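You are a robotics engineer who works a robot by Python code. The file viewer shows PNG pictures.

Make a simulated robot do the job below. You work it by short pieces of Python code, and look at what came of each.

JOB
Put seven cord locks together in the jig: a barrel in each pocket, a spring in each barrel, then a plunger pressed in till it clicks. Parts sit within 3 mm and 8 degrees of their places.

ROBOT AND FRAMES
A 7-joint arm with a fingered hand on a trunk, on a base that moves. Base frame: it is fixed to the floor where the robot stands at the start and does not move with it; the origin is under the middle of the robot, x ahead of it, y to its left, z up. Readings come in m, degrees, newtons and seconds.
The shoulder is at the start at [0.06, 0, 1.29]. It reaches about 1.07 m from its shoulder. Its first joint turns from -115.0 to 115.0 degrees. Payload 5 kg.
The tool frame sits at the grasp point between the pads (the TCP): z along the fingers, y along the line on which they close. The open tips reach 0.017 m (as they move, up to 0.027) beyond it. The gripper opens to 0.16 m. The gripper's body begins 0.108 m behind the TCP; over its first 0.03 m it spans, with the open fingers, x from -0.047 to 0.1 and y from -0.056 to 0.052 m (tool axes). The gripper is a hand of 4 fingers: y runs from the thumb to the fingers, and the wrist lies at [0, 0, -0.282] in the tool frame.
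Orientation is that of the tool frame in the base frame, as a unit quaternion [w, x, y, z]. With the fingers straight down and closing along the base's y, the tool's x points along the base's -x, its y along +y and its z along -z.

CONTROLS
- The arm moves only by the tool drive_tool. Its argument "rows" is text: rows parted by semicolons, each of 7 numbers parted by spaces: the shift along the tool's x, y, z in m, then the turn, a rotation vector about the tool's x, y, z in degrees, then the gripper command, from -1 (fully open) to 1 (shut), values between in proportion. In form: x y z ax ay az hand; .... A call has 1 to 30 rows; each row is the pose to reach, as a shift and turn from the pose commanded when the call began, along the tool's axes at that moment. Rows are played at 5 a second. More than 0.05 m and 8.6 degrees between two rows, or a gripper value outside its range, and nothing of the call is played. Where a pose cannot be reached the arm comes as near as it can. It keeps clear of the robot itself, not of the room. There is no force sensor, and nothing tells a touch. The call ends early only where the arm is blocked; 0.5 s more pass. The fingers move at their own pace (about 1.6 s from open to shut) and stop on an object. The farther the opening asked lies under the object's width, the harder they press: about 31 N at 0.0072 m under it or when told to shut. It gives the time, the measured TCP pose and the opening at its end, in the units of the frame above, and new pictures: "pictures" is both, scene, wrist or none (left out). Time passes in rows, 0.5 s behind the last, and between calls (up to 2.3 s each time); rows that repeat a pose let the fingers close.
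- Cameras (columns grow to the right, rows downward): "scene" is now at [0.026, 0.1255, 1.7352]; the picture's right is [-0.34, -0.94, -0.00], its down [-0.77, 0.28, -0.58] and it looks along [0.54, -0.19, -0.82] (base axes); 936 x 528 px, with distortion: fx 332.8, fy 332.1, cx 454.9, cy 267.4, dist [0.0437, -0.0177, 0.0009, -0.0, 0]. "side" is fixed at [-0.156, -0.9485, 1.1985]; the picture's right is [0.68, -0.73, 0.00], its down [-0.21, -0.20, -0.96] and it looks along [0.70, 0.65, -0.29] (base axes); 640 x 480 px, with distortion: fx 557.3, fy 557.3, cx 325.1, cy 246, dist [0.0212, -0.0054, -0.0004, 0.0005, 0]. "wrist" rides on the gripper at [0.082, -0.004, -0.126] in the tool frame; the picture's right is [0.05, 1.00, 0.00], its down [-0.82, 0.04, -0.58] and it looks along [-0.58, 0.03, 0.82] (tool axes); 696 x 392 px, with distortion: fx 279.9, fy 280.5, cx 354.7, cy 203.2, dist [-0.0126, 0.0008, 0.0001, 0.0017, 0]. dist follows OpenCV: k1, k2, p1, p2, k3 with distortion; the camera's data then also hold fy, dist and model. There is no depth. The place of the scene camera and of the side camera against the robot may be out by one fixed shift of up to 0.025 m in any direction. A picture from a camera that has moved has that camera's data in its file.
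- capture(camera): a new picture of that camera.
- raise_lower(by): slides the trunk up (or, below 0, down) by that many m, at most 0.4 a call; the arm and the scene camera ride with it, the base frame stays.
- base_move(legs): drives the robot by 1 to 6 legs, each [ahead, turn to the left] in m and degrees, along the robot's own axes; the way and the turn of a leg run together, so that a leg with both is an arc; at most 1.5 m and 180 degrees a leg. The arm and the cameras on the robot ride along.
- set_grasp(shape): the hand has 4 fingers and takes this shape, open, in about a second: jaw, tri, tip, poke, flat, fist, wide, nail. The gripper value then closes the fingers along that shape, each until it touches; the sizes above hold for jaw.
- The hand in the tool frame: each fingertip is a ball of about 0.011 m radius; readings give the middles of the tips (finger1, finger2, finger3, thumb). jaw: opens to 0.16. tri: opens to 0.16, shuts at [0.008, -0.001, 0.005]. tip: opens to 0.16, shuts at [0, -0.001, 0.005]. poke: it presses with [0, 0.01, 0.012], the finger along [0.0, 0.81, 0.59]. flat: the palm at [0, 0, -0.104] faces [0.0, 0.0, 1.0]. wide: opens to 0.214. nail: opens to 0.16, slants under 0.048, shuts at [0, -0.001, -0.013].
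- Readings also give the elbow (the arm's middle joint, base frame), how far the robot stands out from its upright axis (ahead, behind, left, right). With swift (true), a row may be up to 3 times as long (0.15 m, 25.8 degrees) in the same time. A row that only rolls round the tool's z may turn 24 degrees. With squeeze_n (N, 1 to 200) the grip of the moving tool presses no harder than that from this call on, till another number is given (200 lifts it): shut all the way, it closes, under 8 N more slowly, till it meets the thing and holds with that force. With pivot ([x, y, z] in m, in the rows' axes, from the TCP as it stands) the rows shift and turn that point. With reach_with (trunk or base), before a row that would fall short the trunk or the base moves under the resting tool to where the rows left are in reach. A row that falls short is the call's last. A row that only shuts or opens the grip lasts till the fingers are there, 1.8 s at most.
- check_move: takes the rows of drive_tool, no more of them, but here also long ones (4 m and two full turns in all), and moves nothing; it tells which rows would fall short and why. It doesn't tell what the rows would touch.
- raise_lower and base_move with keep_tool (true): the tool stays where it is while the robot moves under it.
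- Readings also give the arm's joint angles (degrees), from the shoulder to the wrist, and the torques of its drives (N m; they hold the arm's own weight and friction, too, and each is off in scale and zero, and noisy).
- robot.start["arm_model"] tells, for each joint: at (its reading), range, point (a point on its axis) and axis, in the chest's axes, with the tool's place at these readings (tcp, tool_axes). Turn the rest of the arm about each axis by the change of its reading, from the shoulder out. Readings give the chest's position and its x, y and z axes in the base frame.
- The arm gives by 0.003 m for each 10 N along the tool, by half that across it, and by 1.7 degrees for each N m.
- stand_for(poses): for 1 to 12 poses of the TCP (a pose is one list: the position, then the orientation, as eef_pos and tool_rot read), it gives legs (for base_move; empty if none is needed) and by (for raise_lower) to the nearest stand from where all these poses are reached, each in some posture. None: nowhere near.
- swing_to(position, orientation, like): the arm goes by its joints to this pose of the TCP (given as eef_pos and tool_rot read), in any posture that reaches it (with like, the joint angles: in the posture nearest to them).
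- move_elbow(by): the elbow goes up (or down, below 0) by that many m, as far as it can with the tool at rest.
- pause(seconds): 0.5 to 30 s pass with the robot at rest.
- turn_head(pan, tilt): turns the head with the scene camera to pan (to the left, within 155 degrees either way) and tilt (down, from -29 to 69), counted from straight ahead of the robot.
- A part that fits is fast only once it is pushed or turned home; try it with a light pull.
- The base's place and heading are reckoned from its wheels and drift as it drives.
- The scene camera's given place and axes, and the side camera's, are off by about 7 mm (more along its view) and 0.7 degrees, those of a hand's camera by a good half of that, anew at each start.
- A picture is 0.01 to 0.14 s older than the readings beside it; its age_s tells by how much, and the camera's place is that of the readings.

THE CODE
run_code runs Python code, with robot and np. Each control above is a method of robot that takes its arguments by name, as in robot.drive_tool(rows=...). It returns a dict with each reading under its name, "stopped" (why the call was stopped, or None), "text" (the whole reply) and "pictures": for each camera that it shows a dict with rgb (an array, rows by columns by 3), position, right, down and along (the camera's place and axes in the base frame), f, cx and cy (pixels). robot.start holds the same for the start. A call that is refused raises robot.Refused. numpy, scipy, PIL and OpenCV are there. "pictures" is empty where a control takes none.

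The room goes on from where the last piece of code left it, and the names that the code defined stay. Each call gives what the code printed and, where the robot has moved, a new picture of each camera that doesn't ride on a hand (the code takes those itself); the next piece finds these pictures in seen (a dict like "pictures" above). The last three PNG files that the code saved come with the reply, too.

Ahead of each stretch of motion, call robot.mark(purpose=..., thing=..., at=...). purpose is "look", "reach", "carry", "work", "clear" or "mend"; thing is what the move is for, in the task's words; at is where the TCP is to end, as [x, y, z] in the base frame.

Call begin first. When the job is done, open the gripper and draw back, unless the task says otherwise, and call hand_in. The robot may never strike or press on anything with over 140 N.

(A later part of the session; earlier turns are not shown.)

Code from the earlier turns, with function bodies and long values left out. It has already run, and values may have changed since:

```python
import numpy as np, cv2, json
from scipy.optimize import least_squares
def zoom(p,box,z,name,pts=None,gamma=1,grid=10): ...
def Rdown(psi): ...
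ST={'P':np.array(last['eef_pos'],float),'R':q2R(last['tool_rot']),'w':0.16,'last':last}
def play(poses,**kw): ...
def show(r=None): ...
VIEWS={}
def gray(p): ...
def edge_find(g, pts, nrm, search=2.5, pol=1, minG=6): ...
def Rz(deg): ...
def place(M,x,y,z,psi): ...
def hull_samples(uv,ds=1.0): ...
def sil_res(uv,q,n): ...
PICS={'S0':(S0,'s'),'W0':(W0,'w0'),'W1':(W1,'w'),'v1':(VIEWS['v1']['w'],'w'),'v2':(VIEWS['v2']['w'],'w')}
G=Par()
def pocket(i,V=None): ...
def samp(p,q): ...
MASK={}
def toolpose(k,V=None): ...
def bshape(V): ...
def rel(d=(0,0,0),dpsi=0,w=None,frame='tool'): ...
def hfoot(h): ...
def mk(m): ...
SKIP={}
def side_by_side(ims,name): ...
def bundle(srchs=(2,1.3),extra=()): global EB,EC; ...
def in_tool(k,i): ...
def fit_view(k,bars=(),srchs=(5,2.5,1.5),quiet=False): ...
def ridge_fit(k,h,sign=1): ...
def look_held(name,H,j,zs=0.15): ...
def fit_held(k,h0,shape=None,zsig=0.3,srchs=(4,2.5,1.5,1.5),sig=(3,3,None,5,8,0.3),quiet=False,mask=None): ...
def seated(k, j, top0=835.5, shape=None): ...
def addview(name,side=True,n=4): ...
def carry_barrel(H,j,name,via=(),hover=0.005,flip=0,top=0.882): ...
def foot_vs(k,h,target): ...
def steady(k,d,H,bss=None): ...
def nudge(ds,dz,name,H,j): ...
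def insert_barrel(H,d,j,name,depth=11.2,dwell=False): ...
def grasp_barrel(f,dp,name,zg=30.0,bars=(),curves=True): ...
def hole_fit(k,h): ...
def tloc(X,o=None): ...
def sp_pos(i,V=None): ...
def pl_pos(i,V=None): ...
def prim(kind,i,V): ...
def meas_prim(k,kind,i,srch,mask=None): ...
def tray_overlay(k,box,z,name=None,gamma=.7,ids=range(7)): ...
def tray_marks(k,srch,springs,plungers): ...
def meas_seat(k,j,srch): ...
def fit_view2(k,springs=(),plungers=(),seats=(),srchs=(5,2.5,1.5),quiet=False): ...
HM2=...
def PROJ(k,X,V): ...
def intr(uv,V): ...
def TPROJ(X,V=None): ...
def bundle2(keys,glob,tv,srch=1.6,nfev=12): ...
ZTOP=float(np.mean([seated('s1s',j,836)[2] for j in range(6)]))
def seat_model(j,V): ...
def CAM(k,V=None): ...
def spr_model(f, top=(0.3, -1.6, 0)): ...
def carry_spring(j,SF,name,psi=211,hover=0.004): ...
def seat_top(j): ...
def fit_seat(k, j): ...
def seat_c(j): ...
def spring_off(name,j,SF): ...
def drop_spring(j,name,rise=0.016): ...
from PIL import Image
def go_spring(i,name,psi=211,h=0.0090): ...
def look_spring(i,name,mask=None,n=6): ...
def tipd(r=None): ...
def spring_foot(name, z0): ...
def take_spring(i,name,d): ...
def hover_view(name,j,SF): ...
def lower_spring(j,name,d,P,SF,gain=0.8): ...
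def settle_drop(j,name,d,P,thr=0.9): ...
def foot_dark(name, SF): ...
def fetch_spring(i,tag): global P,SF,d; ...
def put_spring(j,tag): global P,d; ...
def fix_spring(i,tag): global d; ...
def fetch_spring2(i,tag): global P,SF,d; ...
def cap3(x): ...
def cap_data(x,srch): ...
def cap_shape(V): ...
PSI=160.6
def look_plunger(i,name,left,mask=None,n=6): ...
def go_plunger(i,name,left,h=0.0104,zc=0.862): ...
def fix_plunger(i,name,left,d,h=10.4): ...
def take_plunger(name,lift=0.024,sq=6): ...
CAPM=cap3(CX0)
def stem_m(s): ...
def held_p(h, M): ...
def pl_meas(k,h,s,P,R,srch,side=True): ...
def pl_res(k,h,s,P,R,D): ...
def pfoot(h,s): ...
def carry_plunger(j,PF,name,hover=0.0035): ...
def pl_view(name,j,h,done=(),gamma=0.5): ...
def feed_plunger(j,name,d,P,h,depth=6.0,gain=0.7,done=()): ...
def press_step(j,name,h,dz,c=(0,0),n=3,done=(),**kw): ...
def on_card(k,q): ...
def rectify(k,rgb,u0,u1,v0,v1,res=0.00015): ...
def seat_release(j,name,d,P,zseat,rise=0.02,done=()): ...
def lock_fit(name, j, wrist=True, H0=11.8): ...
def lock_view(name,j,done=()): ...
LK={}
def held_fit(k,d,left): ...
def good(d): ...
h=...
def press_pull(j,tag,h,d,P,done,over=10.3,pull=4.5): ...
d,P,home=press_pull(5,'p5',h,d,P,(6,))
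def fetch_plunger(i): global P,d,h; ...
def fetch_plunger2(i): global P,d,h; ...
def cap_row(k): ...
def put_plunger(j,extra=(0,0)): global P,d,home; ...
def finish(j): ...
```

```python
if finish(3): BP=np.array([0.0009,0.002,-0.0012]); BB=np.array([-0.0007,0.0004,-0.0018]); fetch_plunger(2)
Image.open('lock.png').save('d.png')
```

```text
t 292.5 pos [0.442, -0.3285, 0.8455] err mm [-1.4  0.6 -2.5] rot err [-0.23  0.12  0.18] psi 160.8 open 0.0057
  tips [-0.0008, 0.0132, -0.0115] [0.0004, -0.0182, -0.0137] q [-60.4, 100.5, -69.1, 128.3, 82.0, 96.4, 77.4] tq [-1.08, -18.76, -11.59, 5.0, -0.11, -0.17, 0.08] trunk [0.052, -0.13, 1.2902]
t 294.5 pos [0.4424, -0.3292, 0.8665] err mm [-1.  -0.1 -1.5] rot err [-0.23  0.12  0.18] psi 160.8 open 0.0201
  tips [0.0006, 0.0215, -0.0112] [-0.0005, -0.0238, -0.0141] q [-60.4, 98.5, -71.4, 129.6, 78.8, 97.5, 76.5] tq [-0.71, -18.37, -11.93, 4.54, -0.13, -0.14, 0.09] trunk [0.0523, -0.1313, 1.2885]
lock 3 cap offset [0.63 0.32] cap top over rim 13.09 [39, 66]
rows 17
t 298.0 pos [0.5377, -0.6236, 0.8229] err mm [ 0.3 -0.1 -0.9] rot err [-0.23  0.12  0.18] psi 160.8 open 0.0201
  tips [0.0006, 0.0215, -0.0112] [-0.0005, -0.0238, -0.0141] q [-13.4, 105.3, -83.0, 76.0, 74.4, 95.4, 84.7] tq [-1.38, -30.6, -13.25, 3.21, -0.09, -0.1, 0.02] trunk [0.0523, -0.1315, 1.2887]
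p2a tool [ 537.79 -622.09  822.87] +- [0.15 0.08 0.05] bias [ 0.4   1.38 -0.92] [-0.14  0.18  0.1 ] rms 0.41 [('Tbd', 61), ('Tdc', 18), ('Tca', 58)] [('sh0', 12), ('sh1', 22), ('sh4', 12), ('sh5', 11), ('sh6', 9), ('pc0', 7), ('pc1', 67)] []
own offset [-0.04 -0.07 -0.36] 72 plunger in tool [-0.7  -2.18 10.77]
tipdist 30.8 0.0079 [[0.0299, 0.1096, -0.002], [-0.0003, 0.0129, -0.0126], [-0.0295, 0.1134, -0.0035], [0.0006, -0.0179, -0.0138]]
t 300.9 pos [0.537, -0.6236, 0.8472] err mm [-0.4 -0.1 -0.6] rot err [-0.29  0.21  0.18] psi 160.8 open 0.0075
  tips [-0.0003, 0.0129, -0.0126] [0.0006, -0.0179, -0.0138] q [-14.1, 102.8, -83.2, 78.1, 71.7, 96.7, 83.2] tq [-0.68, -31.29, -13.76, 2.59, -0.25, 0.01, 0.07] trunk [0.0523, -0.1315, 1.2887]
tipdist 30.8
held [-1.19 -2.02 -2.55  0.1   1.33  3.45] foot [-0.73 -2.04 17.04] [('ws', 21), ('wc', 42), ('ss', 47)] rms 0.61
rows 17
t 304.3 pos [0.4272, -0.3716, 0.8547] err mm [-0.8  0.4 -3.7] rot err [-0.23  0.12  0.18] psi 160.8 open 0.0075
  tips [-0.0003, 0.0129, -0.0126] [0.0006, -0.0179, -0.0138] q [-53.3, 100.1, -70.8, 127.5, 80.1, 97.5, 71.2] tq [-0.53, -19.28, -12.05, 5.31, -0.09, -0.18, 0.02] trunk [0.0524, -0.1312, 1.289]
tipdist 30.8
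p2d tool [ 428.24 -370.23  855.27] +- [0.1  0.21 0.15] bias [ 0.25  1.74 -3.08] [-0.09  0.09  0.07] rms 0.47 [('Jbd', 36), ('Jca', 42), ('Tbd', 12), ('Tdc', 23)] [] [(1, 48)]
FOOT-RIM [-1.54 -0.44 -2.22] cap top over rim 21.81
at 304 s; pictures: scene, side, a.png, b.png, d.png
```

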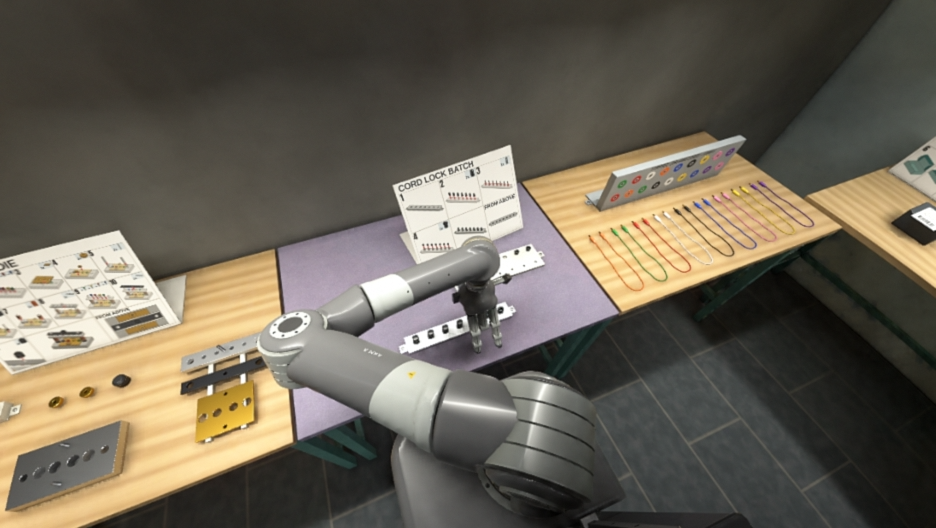

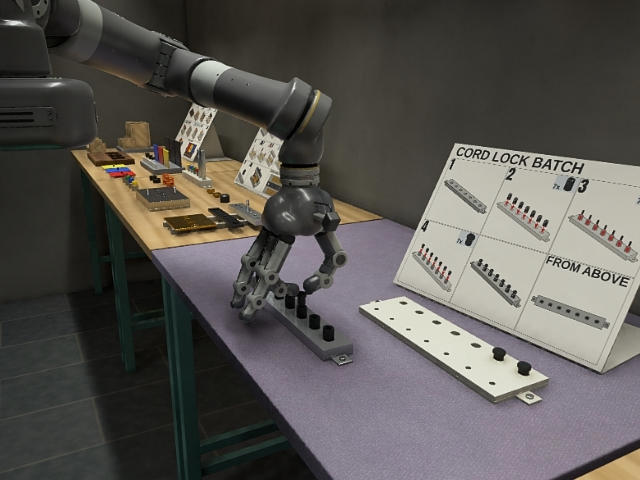

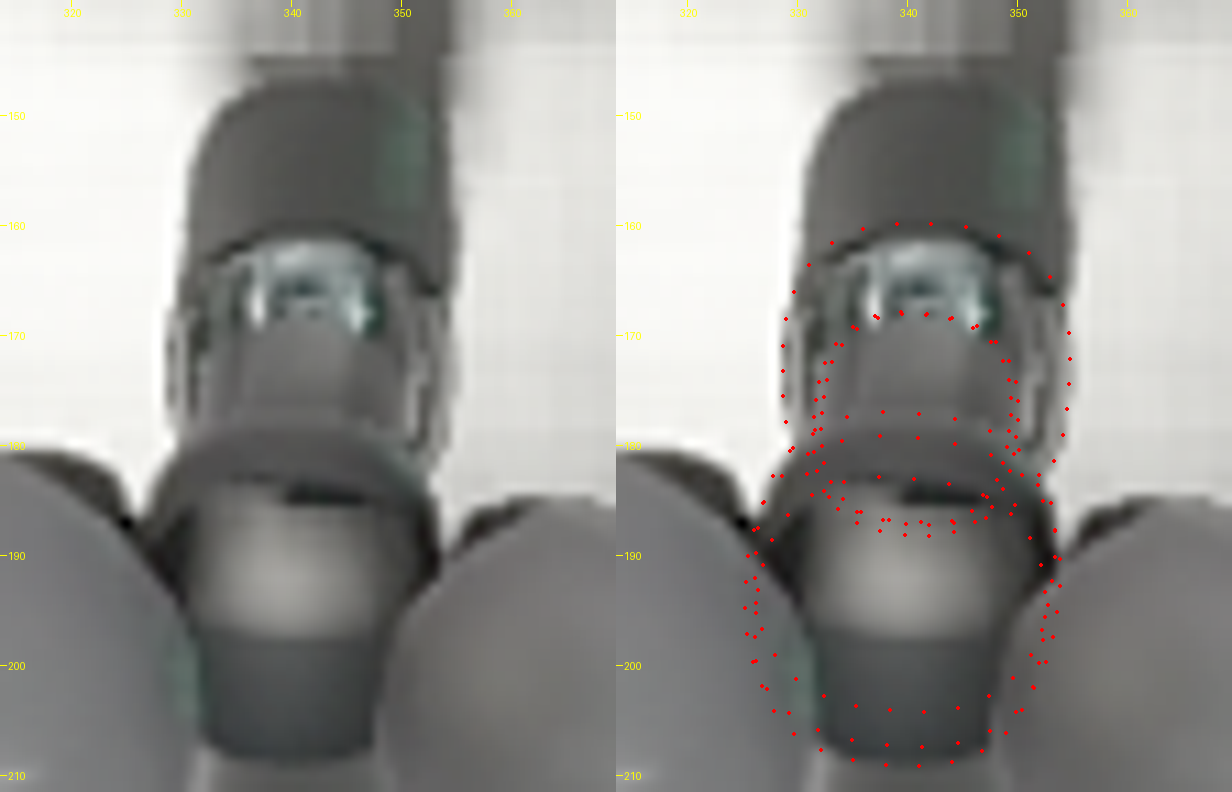

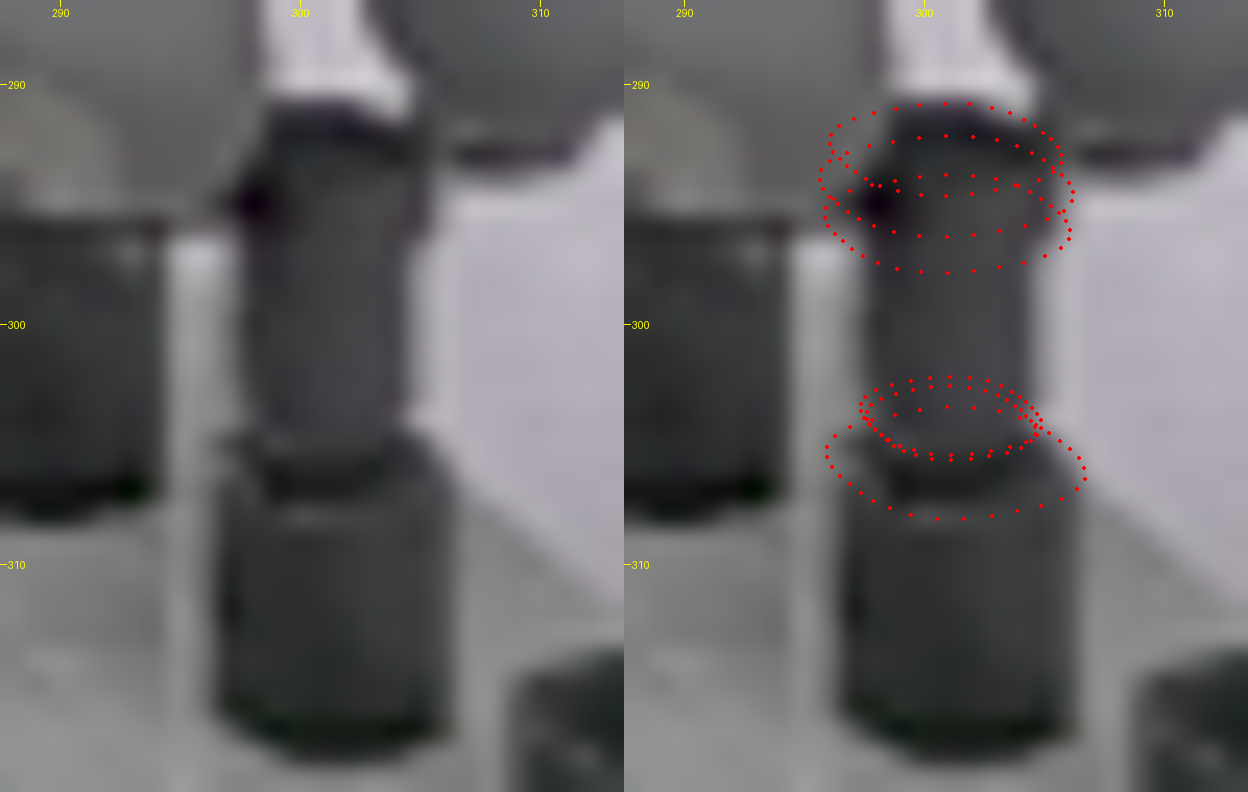

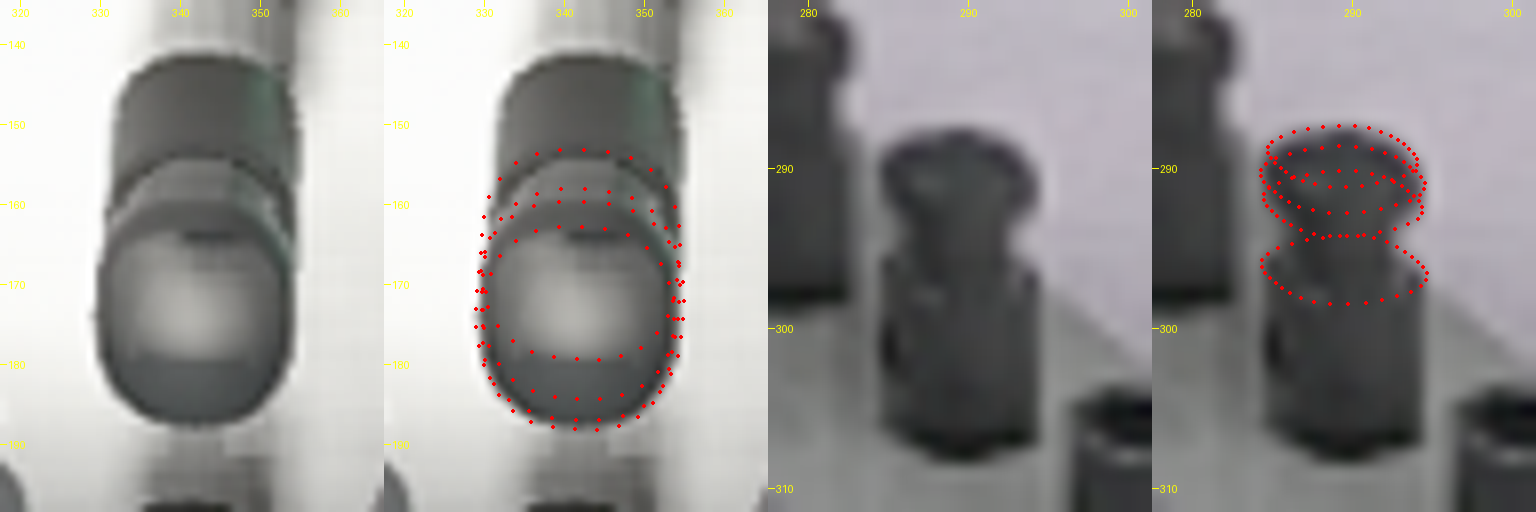

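```python
DPSI=0
def feed_plunger(j,name,d,P,h,depth=6.0,gain=0.7,done=()):
    dz=depth-d[2]; c=(-d[0]*gain,-d[1]*gain); gap=-d[2]
    robot.mark(purpose='carry',thing='plunger',at=(P+ST['R']@np.array([-d[0],-d[1],dz])/1e3).tolist())
    play([rel((*c,z),DPSI) for z in(gap*0.3,gap*0.8,gap+1.3,(gap+1.3+dz)/2,dz)]); show(); print('tipdist %.1f'%tipd())
    v=addview(name,n=8); SKIP[name]=SKIP['s2']; MASK[name]=mk(HM2)
    return pl_view(name,j,h,done)
DPSI=2.3; put_plunger(2,extra=(0.1,0)); DPSI=0
```

```text
t 305.6 pos [0.4248, -0.3725, 0.8496] err mm [-2.5  0.4 -1. ] rot err [-0.14  0.18  0.11] psi 163.0 open 0.0075
  tips [-0.0003, 0.0129, -0.0126] [0.0006, -0.0179, -0.0138] q [-53.0, 100.5, -70.1, 127.2, 80.9, 96.9, 68.9] tq [-1.36, -19.04, -11.97, 4.37, -0.05, -0.18, -0.03] trunk [0.0524, -0.1312, 1.289]
tipdist 30.8
p2e tool [ 426.51 -371.37  849.07] +- [0.1  0.2  0.14] bias [-0.8   1.51 -1.56] [-0.02  0.14  0.03] rms 0.48 [('Jbd', 35), ('Jca', 41), ('Tbd', 4), ('Tdc', 25)] [] [(1, 54)]
FOOT-RIM [-0.03  0.86  3.99] cap top over rim 15.61
give 1.52 cap row 209.08 -> 209.06
t 306.9 pos [0.4263, -0.3731, 0.842] err mm [-1.5  0.1  4.3] rot err [-0.34 -0.11  0.01] psi 162.9 open 0.0094
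  tips [0.0, 0.0133, -0.013] [0.0003, -0.0176, -0.0148] q [-52.9, 101.1, -69.5, 126.5, 82.2, 96.4, 69.4] tq [-0.91, -16.31, -7.52, 2.15, -0.13, -0.06, 0.07] trunk [0.0517, -0.1309, 1.2891]
tipdist 30.9
pressed: TCP 842.30 (home 846.46), arm gave 6.0 mm
t 308.2 pos [0.4279, -0.3738, 0.8511] err mm [ 0.1 -0.6 -1.4] rot err [-0.23  0.12  0.11] psi 163.0 open 0.0067
  tips [-0.0006, 0.0125, -0.012] [-0.0001, -0.0173, -0.0139] q [-52.7, 99.9, -70.3, 127.0, 80.6, 96.5, 69.1] tq [-0.95, -18.41, -12.51, 4.38, -0.17, -0.16, 0.13] trunk [0.0521, -0.1309, 1.2889]
tipdist 29.8
pulled: TCP 850.95, 4.50 over home offset [ 0.17 -1.11]
at 308 s; pictures: scene, side, a.png, b.png
```

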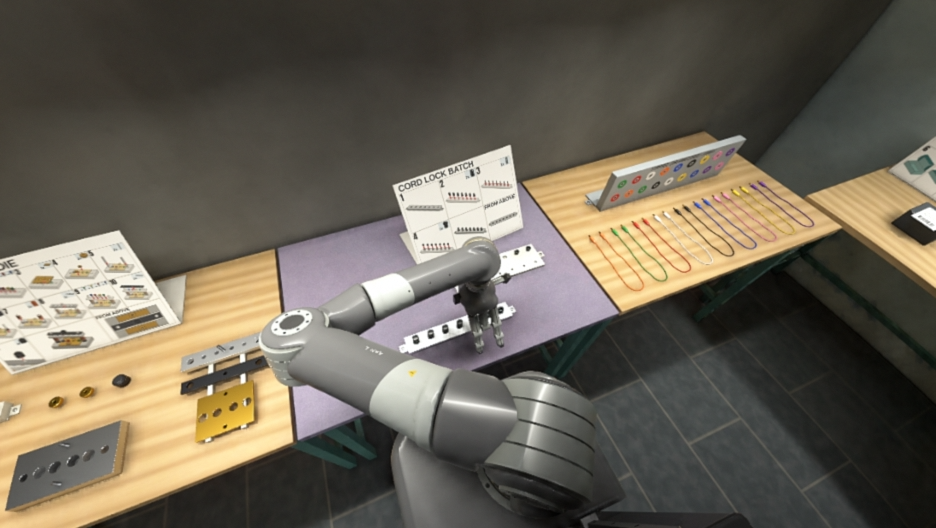

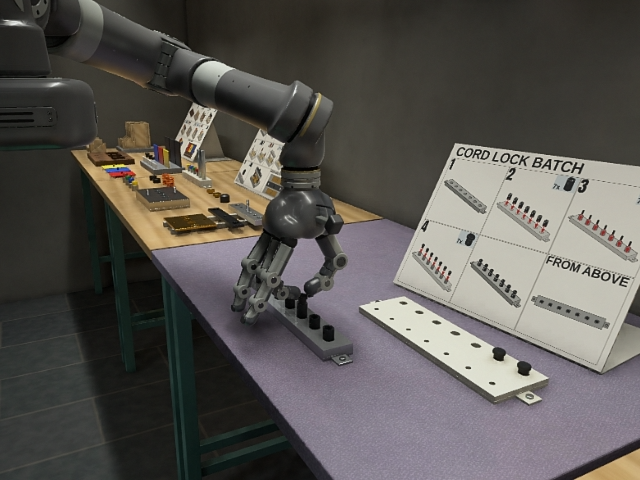

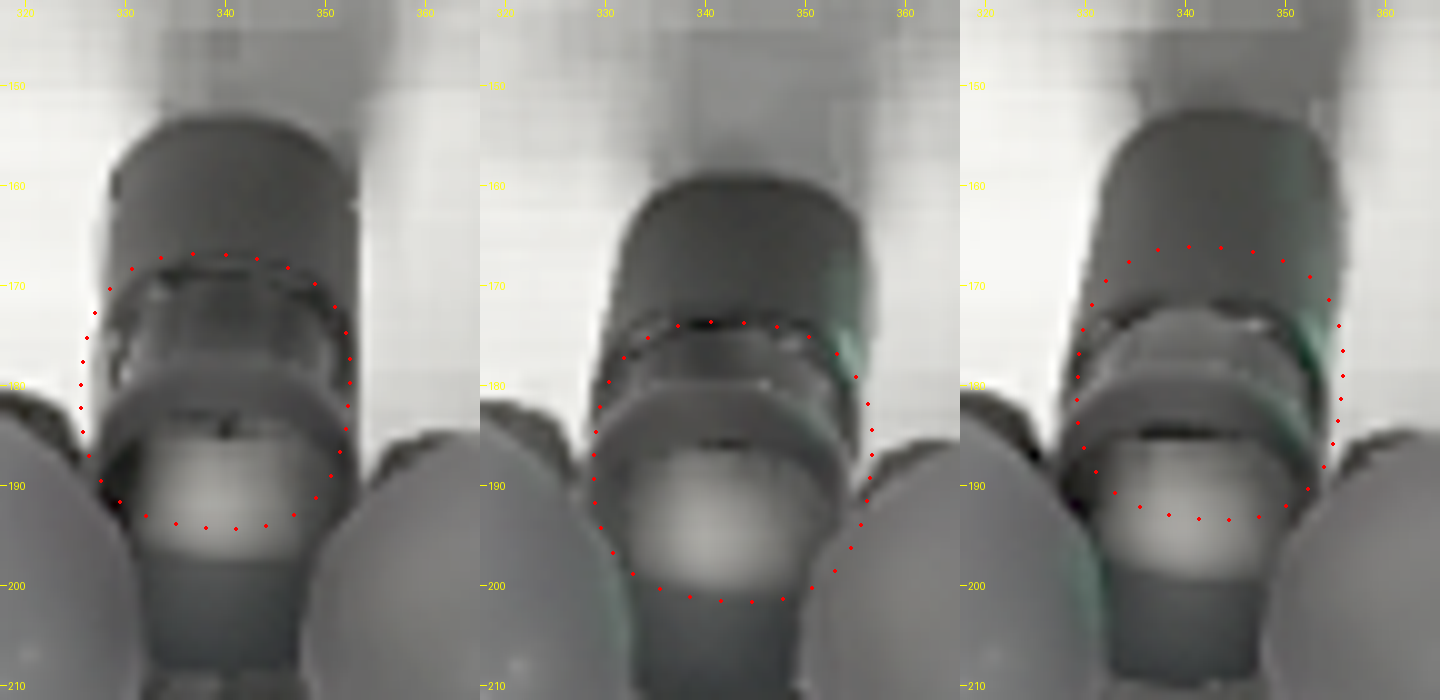

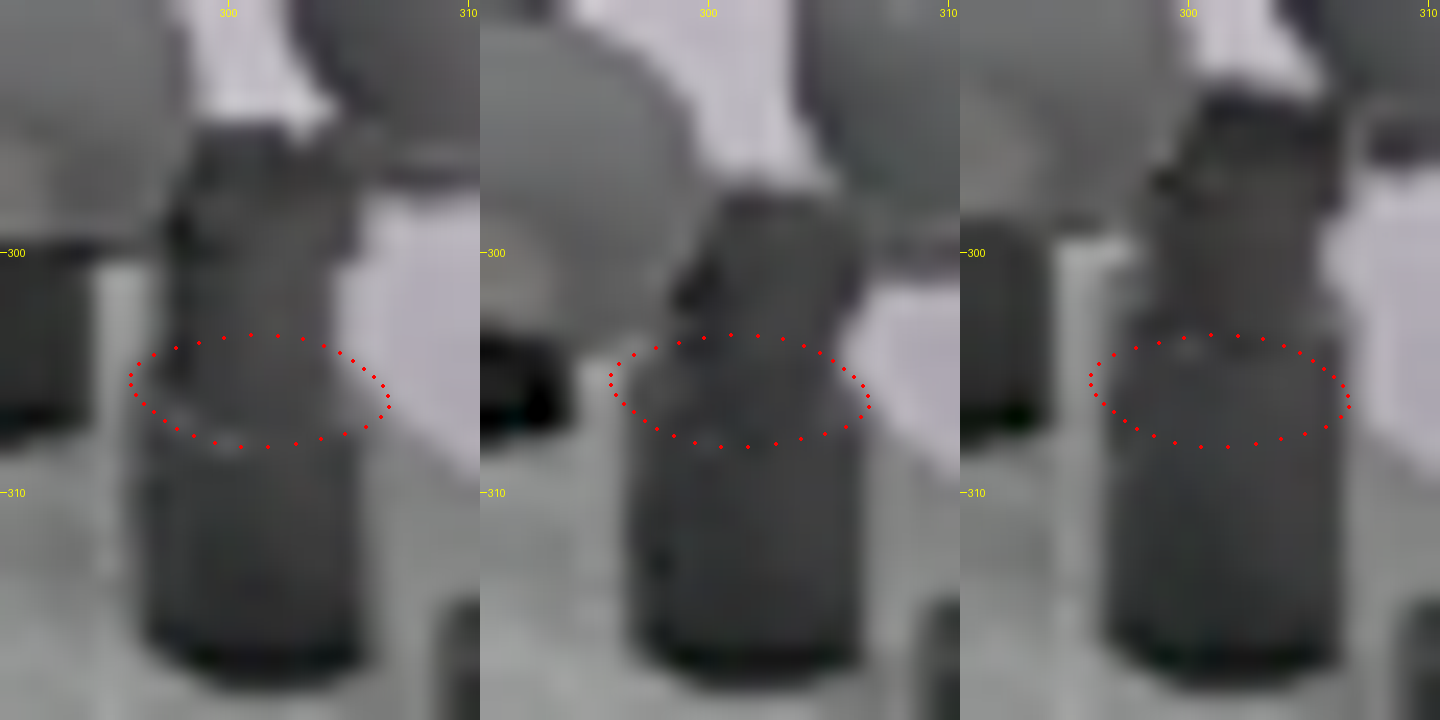

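```python
home-=0.6
if finish(2): BP=np.array([0.0007,0.0017,-0.0010]); BB=np.array([-0.0004,0.0010,-0.0022]); fetch_plunger(1)
Image.open('lock.png').save('d.png')
```

```text
t 308.9 pos [0.4269, -0.3733, 0.8434] err mm [-0.2 -0.5 -2.2] rot err [-0.23  0.12  0.11] psi 163.0 open 0.0069
  tips [-0.0006, 0.0125, -0.012] [-0.0001, -0.0173, -0.0139] q [-52.9, 101.2, -69.7, 126.7, 81.8, 96.9, 69.1] tq [-0.99, -18.96, -11.28, 5.23, -0.32, -0.1, 0.08] trunk [0.0519, -0.1305, 1.2903]
t 311.0 pos [0.4258, -0.3712, 0.8618] err mm [-1.3  1.6 -3.8] rot err [-0.23  0.12  0.11] psi 163.0 open 0.02
  tips [-0.0005, 0.0218, -0.0121] [-0.0006, -0.0229, -0.0146] q [-53.1, 99.0, -71.2, 128.0, 79.2, 97.1, 68.6] tq [-0.28, -18.97, -12.08, 4.57, -0.13, -0.15, 0.06] trunk [0.0519, -0.1307, 1.2902]
lock 2 cap offset [0.33 0.17] cap top over rim 12.95 [36, 49]
rows 17
t 314.4 pos [0.5219, -0.6656, 0.8217] err mm [-0.8 -0.1 -1.9] rot err [ 0.07 -0.09  0.18] psi 160.8 open 0.02
  tips [-0.0005, 0.0218, -0.0121] [-0.0006, -0.0229, -0.0146] q [-6.7, 105.0, -84.2, 70.1, 73.6, 95.4, 84.2] tq [-1.73, -32.52, -12.98, 3.25, -0.1, -0.18, -0.02] trunk [0.0524, -0.1307, 1.2874]
p1a tool [ 523.4  -663.9   823.79] +- [0.17 0.09 0.06] bias [0.73 1.62 0.19] [ 0.08 -0.08  0.01] rms 0.52 [('Tab', 51), ('Tbd', 59), ('Tca', 55)] [('sh0', 22), ('sh3', 12), ('sh4', 11), ('sh5', 8), ('pc0', 67)] []
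own offset [-0.01 -0.15 -0.52] 74 plunger in tool [ 0.09 -1.88 11.69]
t 314.9 pos [0.5226, -0.6639, 0.8211] err mm [-0.   1.7 -1.1] rot err [-0.03 -0.16  0.18] psi 160.8 open 0.02
  tips [-0.0005, 0.0218, -0.0121] [-0.0006, -0.0229, -0.0146] q [-6.7, 105.1, -84.1, 70.1, 73.7, 95.3, 84.2] tq [-1.0, -32.2, -12.71, 2.86, -0.06, -0.13, 0.05] trunk [0.0525, -0.1306, 1.2874]
p1b tool [ 523.6  -663.75  822.84] +- [0.17 0.09 0.06] bias [0.97 1.84 0.59] [ 0.04 -0.09  0.  ] rms 0.48 [('Tab', 51), ('Tbd', 60), ('Tca', 53)] [('sh0', 22), ('sh3', 12), ('sh4', 11), ('sh5', 9), ('pc0', 69)] []
own offset [-0.06 -0.16 -0.79] 73 plunger in tool [ 0.32 -1.69 10.75]
tipdist 31.4 0.0076 [[0.0297, 0.1152, -0.0081], [0.0003, 0.0133, -0.0125], [-0.0302, 0.1155, -0.0075], [0.0007, -0.0181, -0.0146]]
t 317.6 pos [0.5219, -0.6647, 0.8457] err mm [-0.7  0.9 -0.5] rot err [-0.03 -0.16  0.18] psi 160.8 open 0.0072
  tips [0.0003, 0.014, -0.0126] [0.0007, -0.0181, -0.0146] q [-7.3, 102.8, -84.2, 72.0, 71.3, 96.7, 82.7] tq [-0.71, -32.42, -12.79, 2.0, -0.19, -0.01, 0.04] trunk [0.0524, -0.1306, 1.2874]
tipdist 32.1
held [-0.15 -1.43 -2.65  1.42  0.77  3.76] foot [ 0.13 -1.9  16.95] [('ws', 20), ('wc', 48), ('ss', 51)] rms 0.64
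rows 17
t 321.1 pos [0.4114, -0.4121, 0.8574] err mm [-1.8  2.1 -1.3] rot err [-0.07  0.09  0.12] psi 160.7 open 0.0072
  tips [0.0, 0.0129, -0.0115] [0.0007, -0.0181, -0.0146] q [-45.9, 100.3, -72.0, 125.4, 78.9, 98.1, 65.8] tq [-0.74, -19.49, -12.12, 4.54, -0.16, -0.13, 0.07] trunk [0.0514, -0.1309, 1.2897]
tipdist 31.0
p1d tool [ 412.53 -412.38  857.95] +- [0.11 0.17 0.13] bias [-0.64  1.78 -0.71] [-0.03  0.05  0.01] rms 0.51 [('Jab', 24), ('Jbd', 31), ('Jca', 41), ('Tbd', 31), ('Tdc', 13)] [] [(0, 48)]
FOOT-RIM [-0.64  0.5  -4.99] cap top over rim 24.58
at 321 s; pictures: scene, side, a.png, b.png, d.png
```

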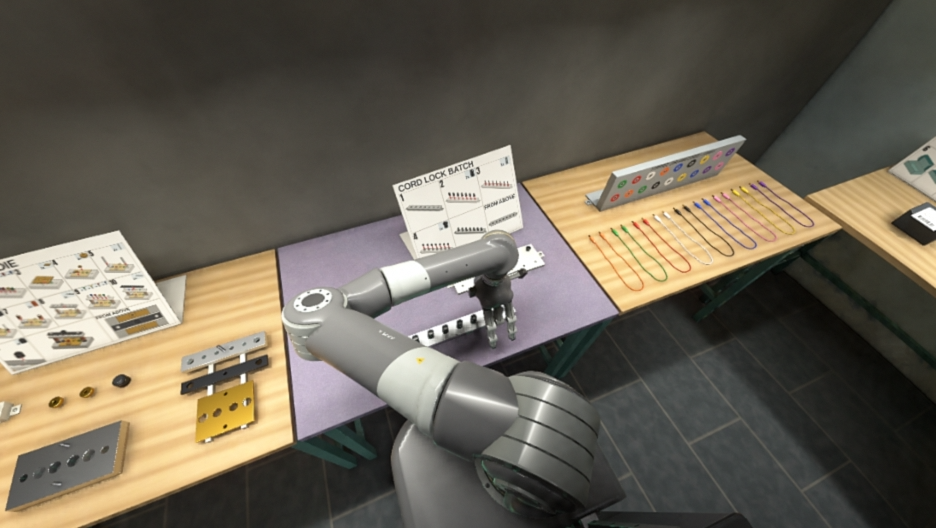

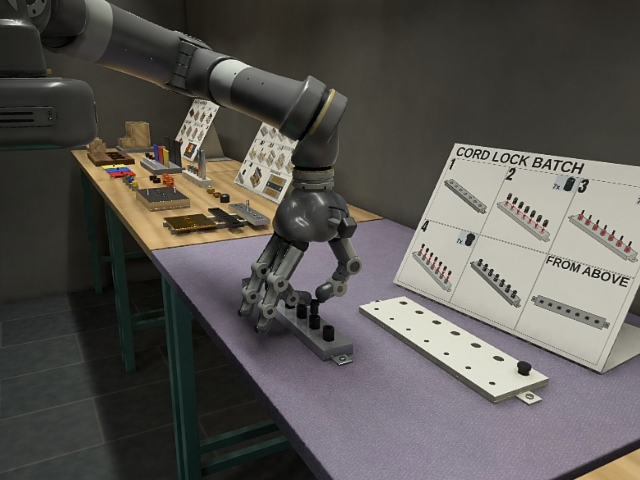

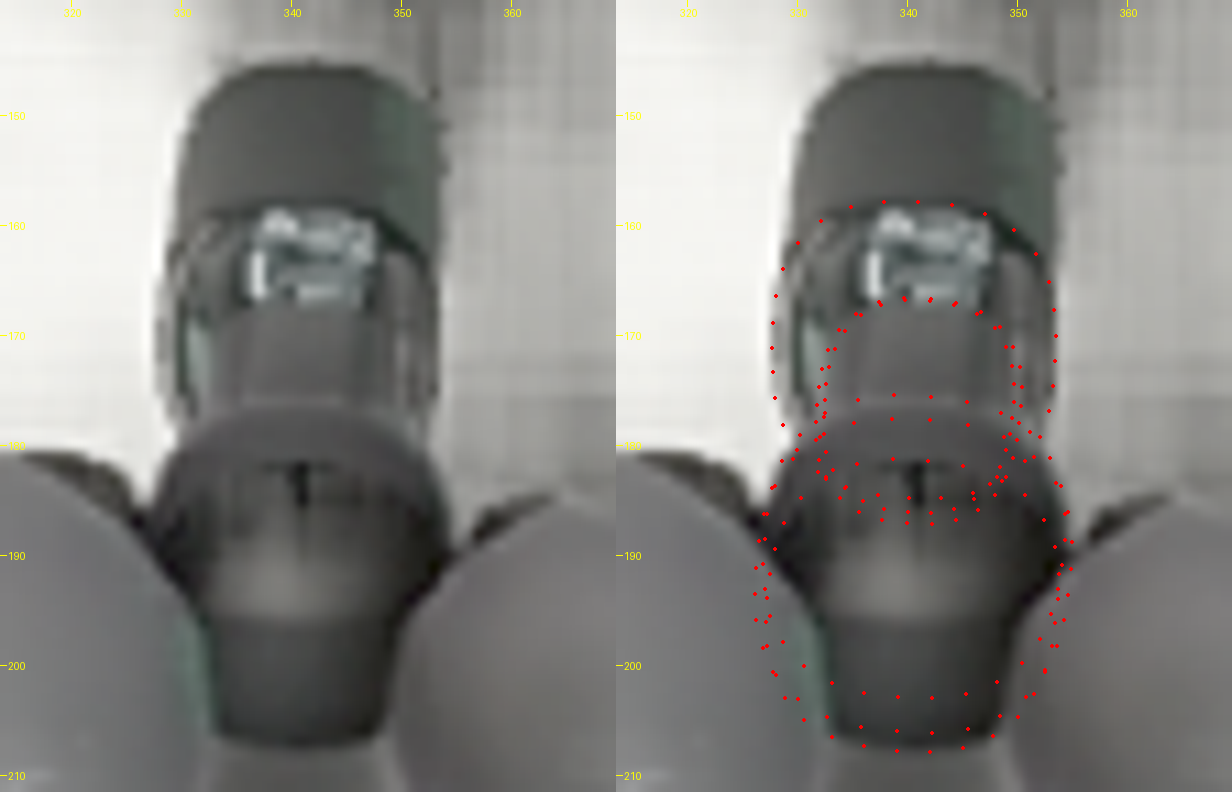

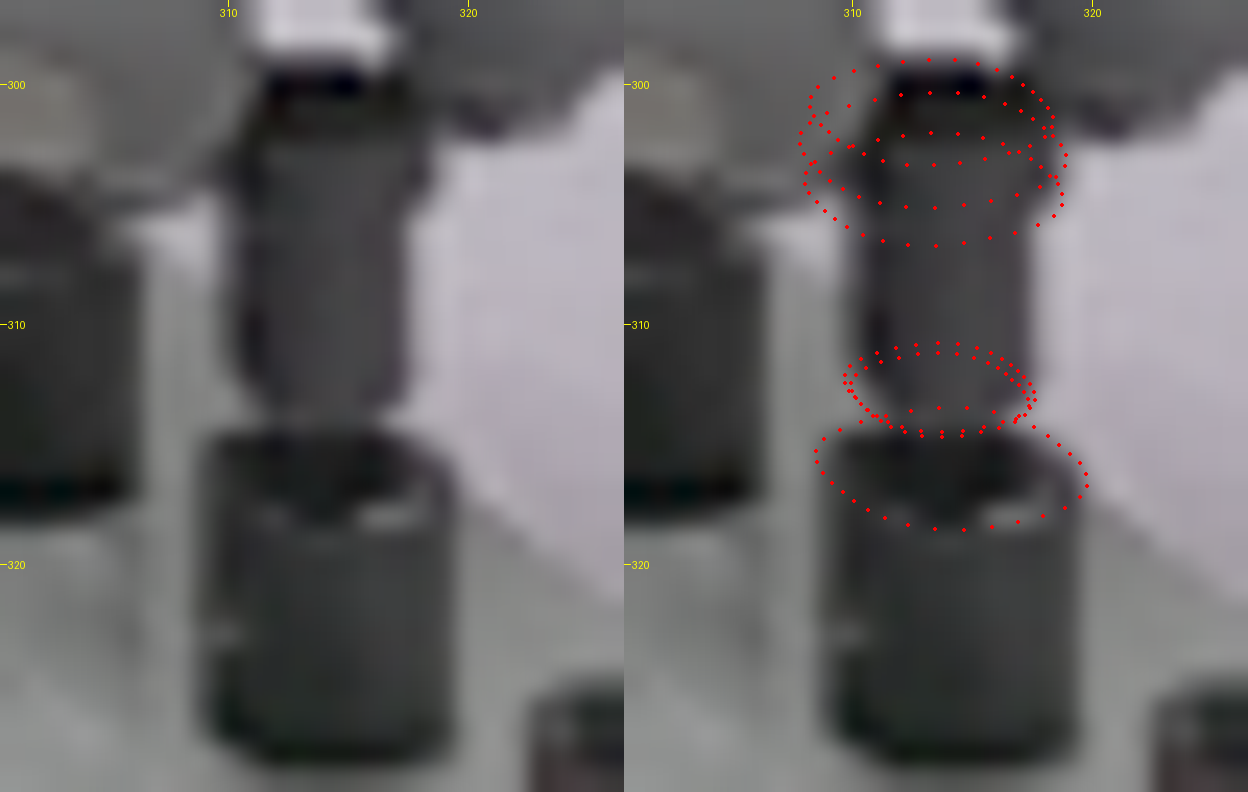

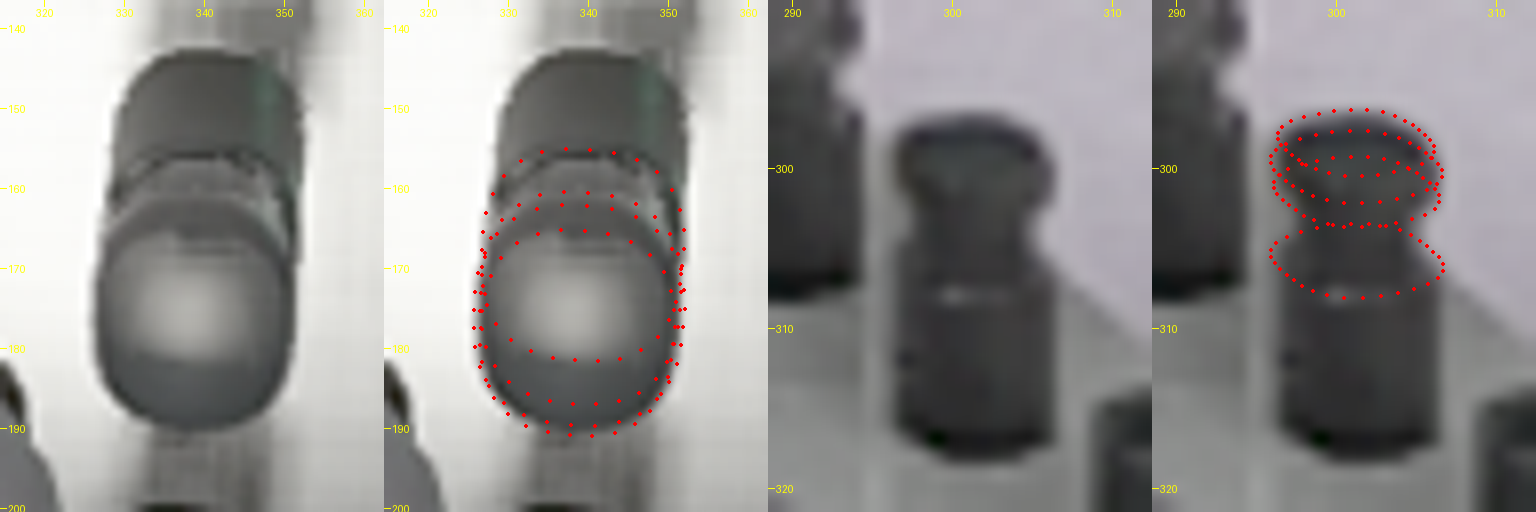

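```python
def cap_yaw(name,j):
    x=np.r_[LK[j],0.]; M=lambda x:np.r_[pocket(j)[:2],ZTOP/1e3]+np.r_[(Rdown(PSI)@np.r_[x[:2],0])[:2],x[2]]/1e3+CAPM@Rz(G.v['jig'][2]-90+x[3]).T; p=PICS[name][0]; H=x[2]
    for srch in(2,1.5,1.2):
        pts,n=hull_samples(PROJ(name,M(x),G.v),0.6); q,ok,_=edge_find(gray(p),pts,n,srch,1,6); ok&=(n[:,1]>-0.25)&(samp(p,q+2*n).mean(1)>70)
        o=least_squares(lambda y:np.r_[(sil_res(PROJ(name,M(y[:4]),G.v),q[ok],n[ok])-y[4])/.2,(y[2]-H)/.1,(y[4]-.2)/.2],np.r_[x,0.2],loss='soft_l1'); x=o.x[:4]
    return x.round(2),ok.sum(),np.sqrt(np.mean(o.fun**2)).round(2)
for j in(6,5,4,3,2): print('lock',j,cap_yaw('p%di'%j,j))
def barrel_yaw(name,j):
    x=np.zeros(3); pk=pocket(j); sh=bshape(G.v); p=PICS[name][0]
    def M(x):
        o=Rdown(PSI)@np.r_[x[:2],0]/1e3; return place(np.r_[sh[192:],sh[192:]-[0,0,0.0179]],pk[0]+o[0],pk[1]+o[1],(ZTOP-G.v['bsh'][2])/1e3,G.v['jig'][2]+x[2])
    for srch in(2,1.5,1.2):
        pts,n=hull_samples(PROJ(name,M(x),G.v),0.6); q,ok,_=edge_find(gray(p),pts,n,srch,1,6); ok&=(n[:,1]>-0.25)&(samp(p,q+2*n).mean(1)>70)
        o=least_squares(lambda y:np.r_[(sil_res(PROJ(name,M(y[:3]),G.v),q[ok],n[ok])-y[3])/.2,(y[3]-.2)/.2],np.r_[x,0.2],loss='soft_l1'); x=o.x[:3]
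    return x.round(2),ok.sum(),np.sqrt(np.mean(o.fun**2)).round(2)
for k,j in[('p6e',5),('p5e',4),('p4e',3),('p3e',2),('p2d',1),('p2e',1),('p2i',1),('p1d',0),('y5',1),('z5',0)]: print('barrel',j,k,barrel_yaw(k,j))
ims=[]
for k,j in[('p2e',1),('p1d',0)]:
    c=PROJ(k,seat_c(j),G.v)[0]; ims.append(zoom(VIEWS[k]['w'],(c[0]-24,c[1]-32,c[0]+24,c[1]+26),14,None,gamma=.5,pts=PROJ(k,seat_model(j,G.v)[::3],G.v)))
side_by_side(ims,'a.png')
```

```text
lock 6 (array([ 1.16, -0.45, 13.02, -0.28]), np.int64(97), np.float64(0.74))
lock 5 (array([ 0.57, -0.29, 13.17, -0.44]), np.int64(80), np.float64(1.36))
lock 4 (array([ 1.15,  0.31, 12.98, -1.35]), np.int64(82), np.float64(0.93))
lock 3 (array([ 0.62,  0.33, 13.09,  0.  ]), np.int64(97), np.float64(0.97))
lock 2 (array([ 0.33,  0.15, 12.95,  1.75]), np.int64(77), np.float64(1.09))
barrel 5 p6e (array([ 0.06,  0.26, -2.34]), np.int64(141), np.float64(0.91))
barrel 4 p5e (array([ 0.1 ,  0.34, -1.1 ]), np.int64(136), np.float64(0.93))
barrel 3 p4e (array([ 0.15,  0.11, -3.03]), np.int64(141), np.float64(1.41))
barrel 2 p3e (array([-0.26, -0.04,  1.37]), np.int64(139), np.float64(0.99))
barrel 1 p2d (array([0.14, 0.13, 0.24]), np.int64(116), np.float64(1.03))
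barrel 1 p2e (array([ 0.19,  0.12, -1.54]), np.int64(138), np.float64(1.42))
barrel 1 p2i (array([ 0.14,  0.1 , -1.14]), np.int64(129), np.float64(1.16))
barrel 0 p1d (array([-0.19,  0.11,  0.15]), np.int64(105), np.float64(1.38))
barrel 1 y5 (array([ 0.17, -0.06, -0.89]), np.int64(113), np.float64(0.94))
barrel 0 z5 (array([-0.34,  0.13, -1.22]), np.int64(54), np.float64(0.78))
at 321 s; pictures: a.png
```

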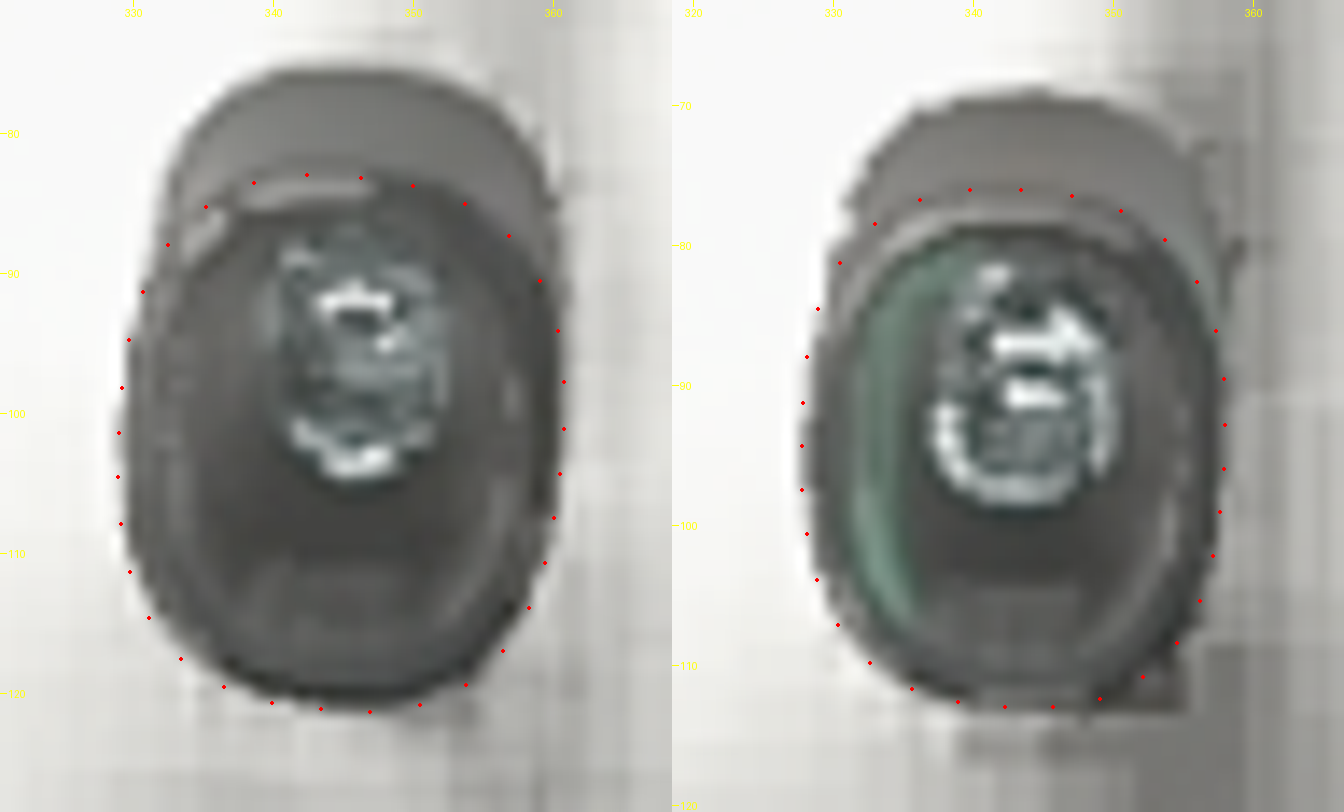

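```python
put_plunger(1,extra=(-0.1,0))
```

```text
t 322.5 pos [0.4124, -0.4146, 0.847] err mm [-0.9  0.2 -1.2] rot err [-0.07  0.09  0.12] psi 160.7 open 0.0072
  tips [0.0, 0.0129, -0.0115] [0.0007, -0.0181, -0.0146] q [-45.6, 101.3, -71.0, 124.5, 80.5, 97.5, 66.2] tq [-0.77, -19.29, -12.27, 5.31, -0.1, -0.13, 0.05] trunk [0.0513, -0.1308, 1.2897]
tipdist 31.0
p1e tool [ 412.92 -413.84  846.04] +- [0.1  0.17 0.12] bias [-0.42  0.96 -2.12] [-0.03  0.05  0.02] rms 0.58 [('Jab', 24), ('Jbd', 29), ('Jca', 40), ('Tbd', 24), ('Tdc', 14)] [] [(0, 54)]
FOOT-RIM [ 0.61 -0.36  6.92] cap top over rim 12.68
give -1.42 cap row 207.85 -> 207.91
t 323.7 pos [0.4133, -0.4148, 0.8433] err mm [-0.1 -0.3  5.1] rot err [-0.19 -0.13 -0.07] psi 160.5 open 0.0088
  tips [0.001, 0.0137, -0.0133] [0.0007, -0.0181, -0.0146] q [-45.8, 101.6, -70.7, 124.3, 81.2, 97.1, 66.6] tq [-0.67, -16.58, -7.69, 2.26, -0.14, -0.09, 0.03] trunk [0.0513, -0.1301, 1.2907]
tipdist 31.8
pressed: TCP 843.38 (home 846.36), arm gave 6.6 mm
t 325.1 pos [0.414, -0.4138, 0.8512] err mm [ 0.6  0.7 -1.8] rot err [-0.07  0.09  0.02] psi 160.6 open 0.0067
  tips [0.0002, 0.013, -0.0105] [0.0007, -0.0181, -0.0146] q [-45.7, 100.5, -71.3, 125.0, 79.9, 97.2, 66.2] tq [-0.92, -19.03, -12.43, 3.75, -0.15, -0.06, 0.12] trunk [0.0509, -0.1305, 1.2891]
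tipdist 31.1
pulled: TCP 851.39, 5.03 over home offset [-0.61 -0.15]
at 325 s; pictures: scene, side, a.png, b.png
```

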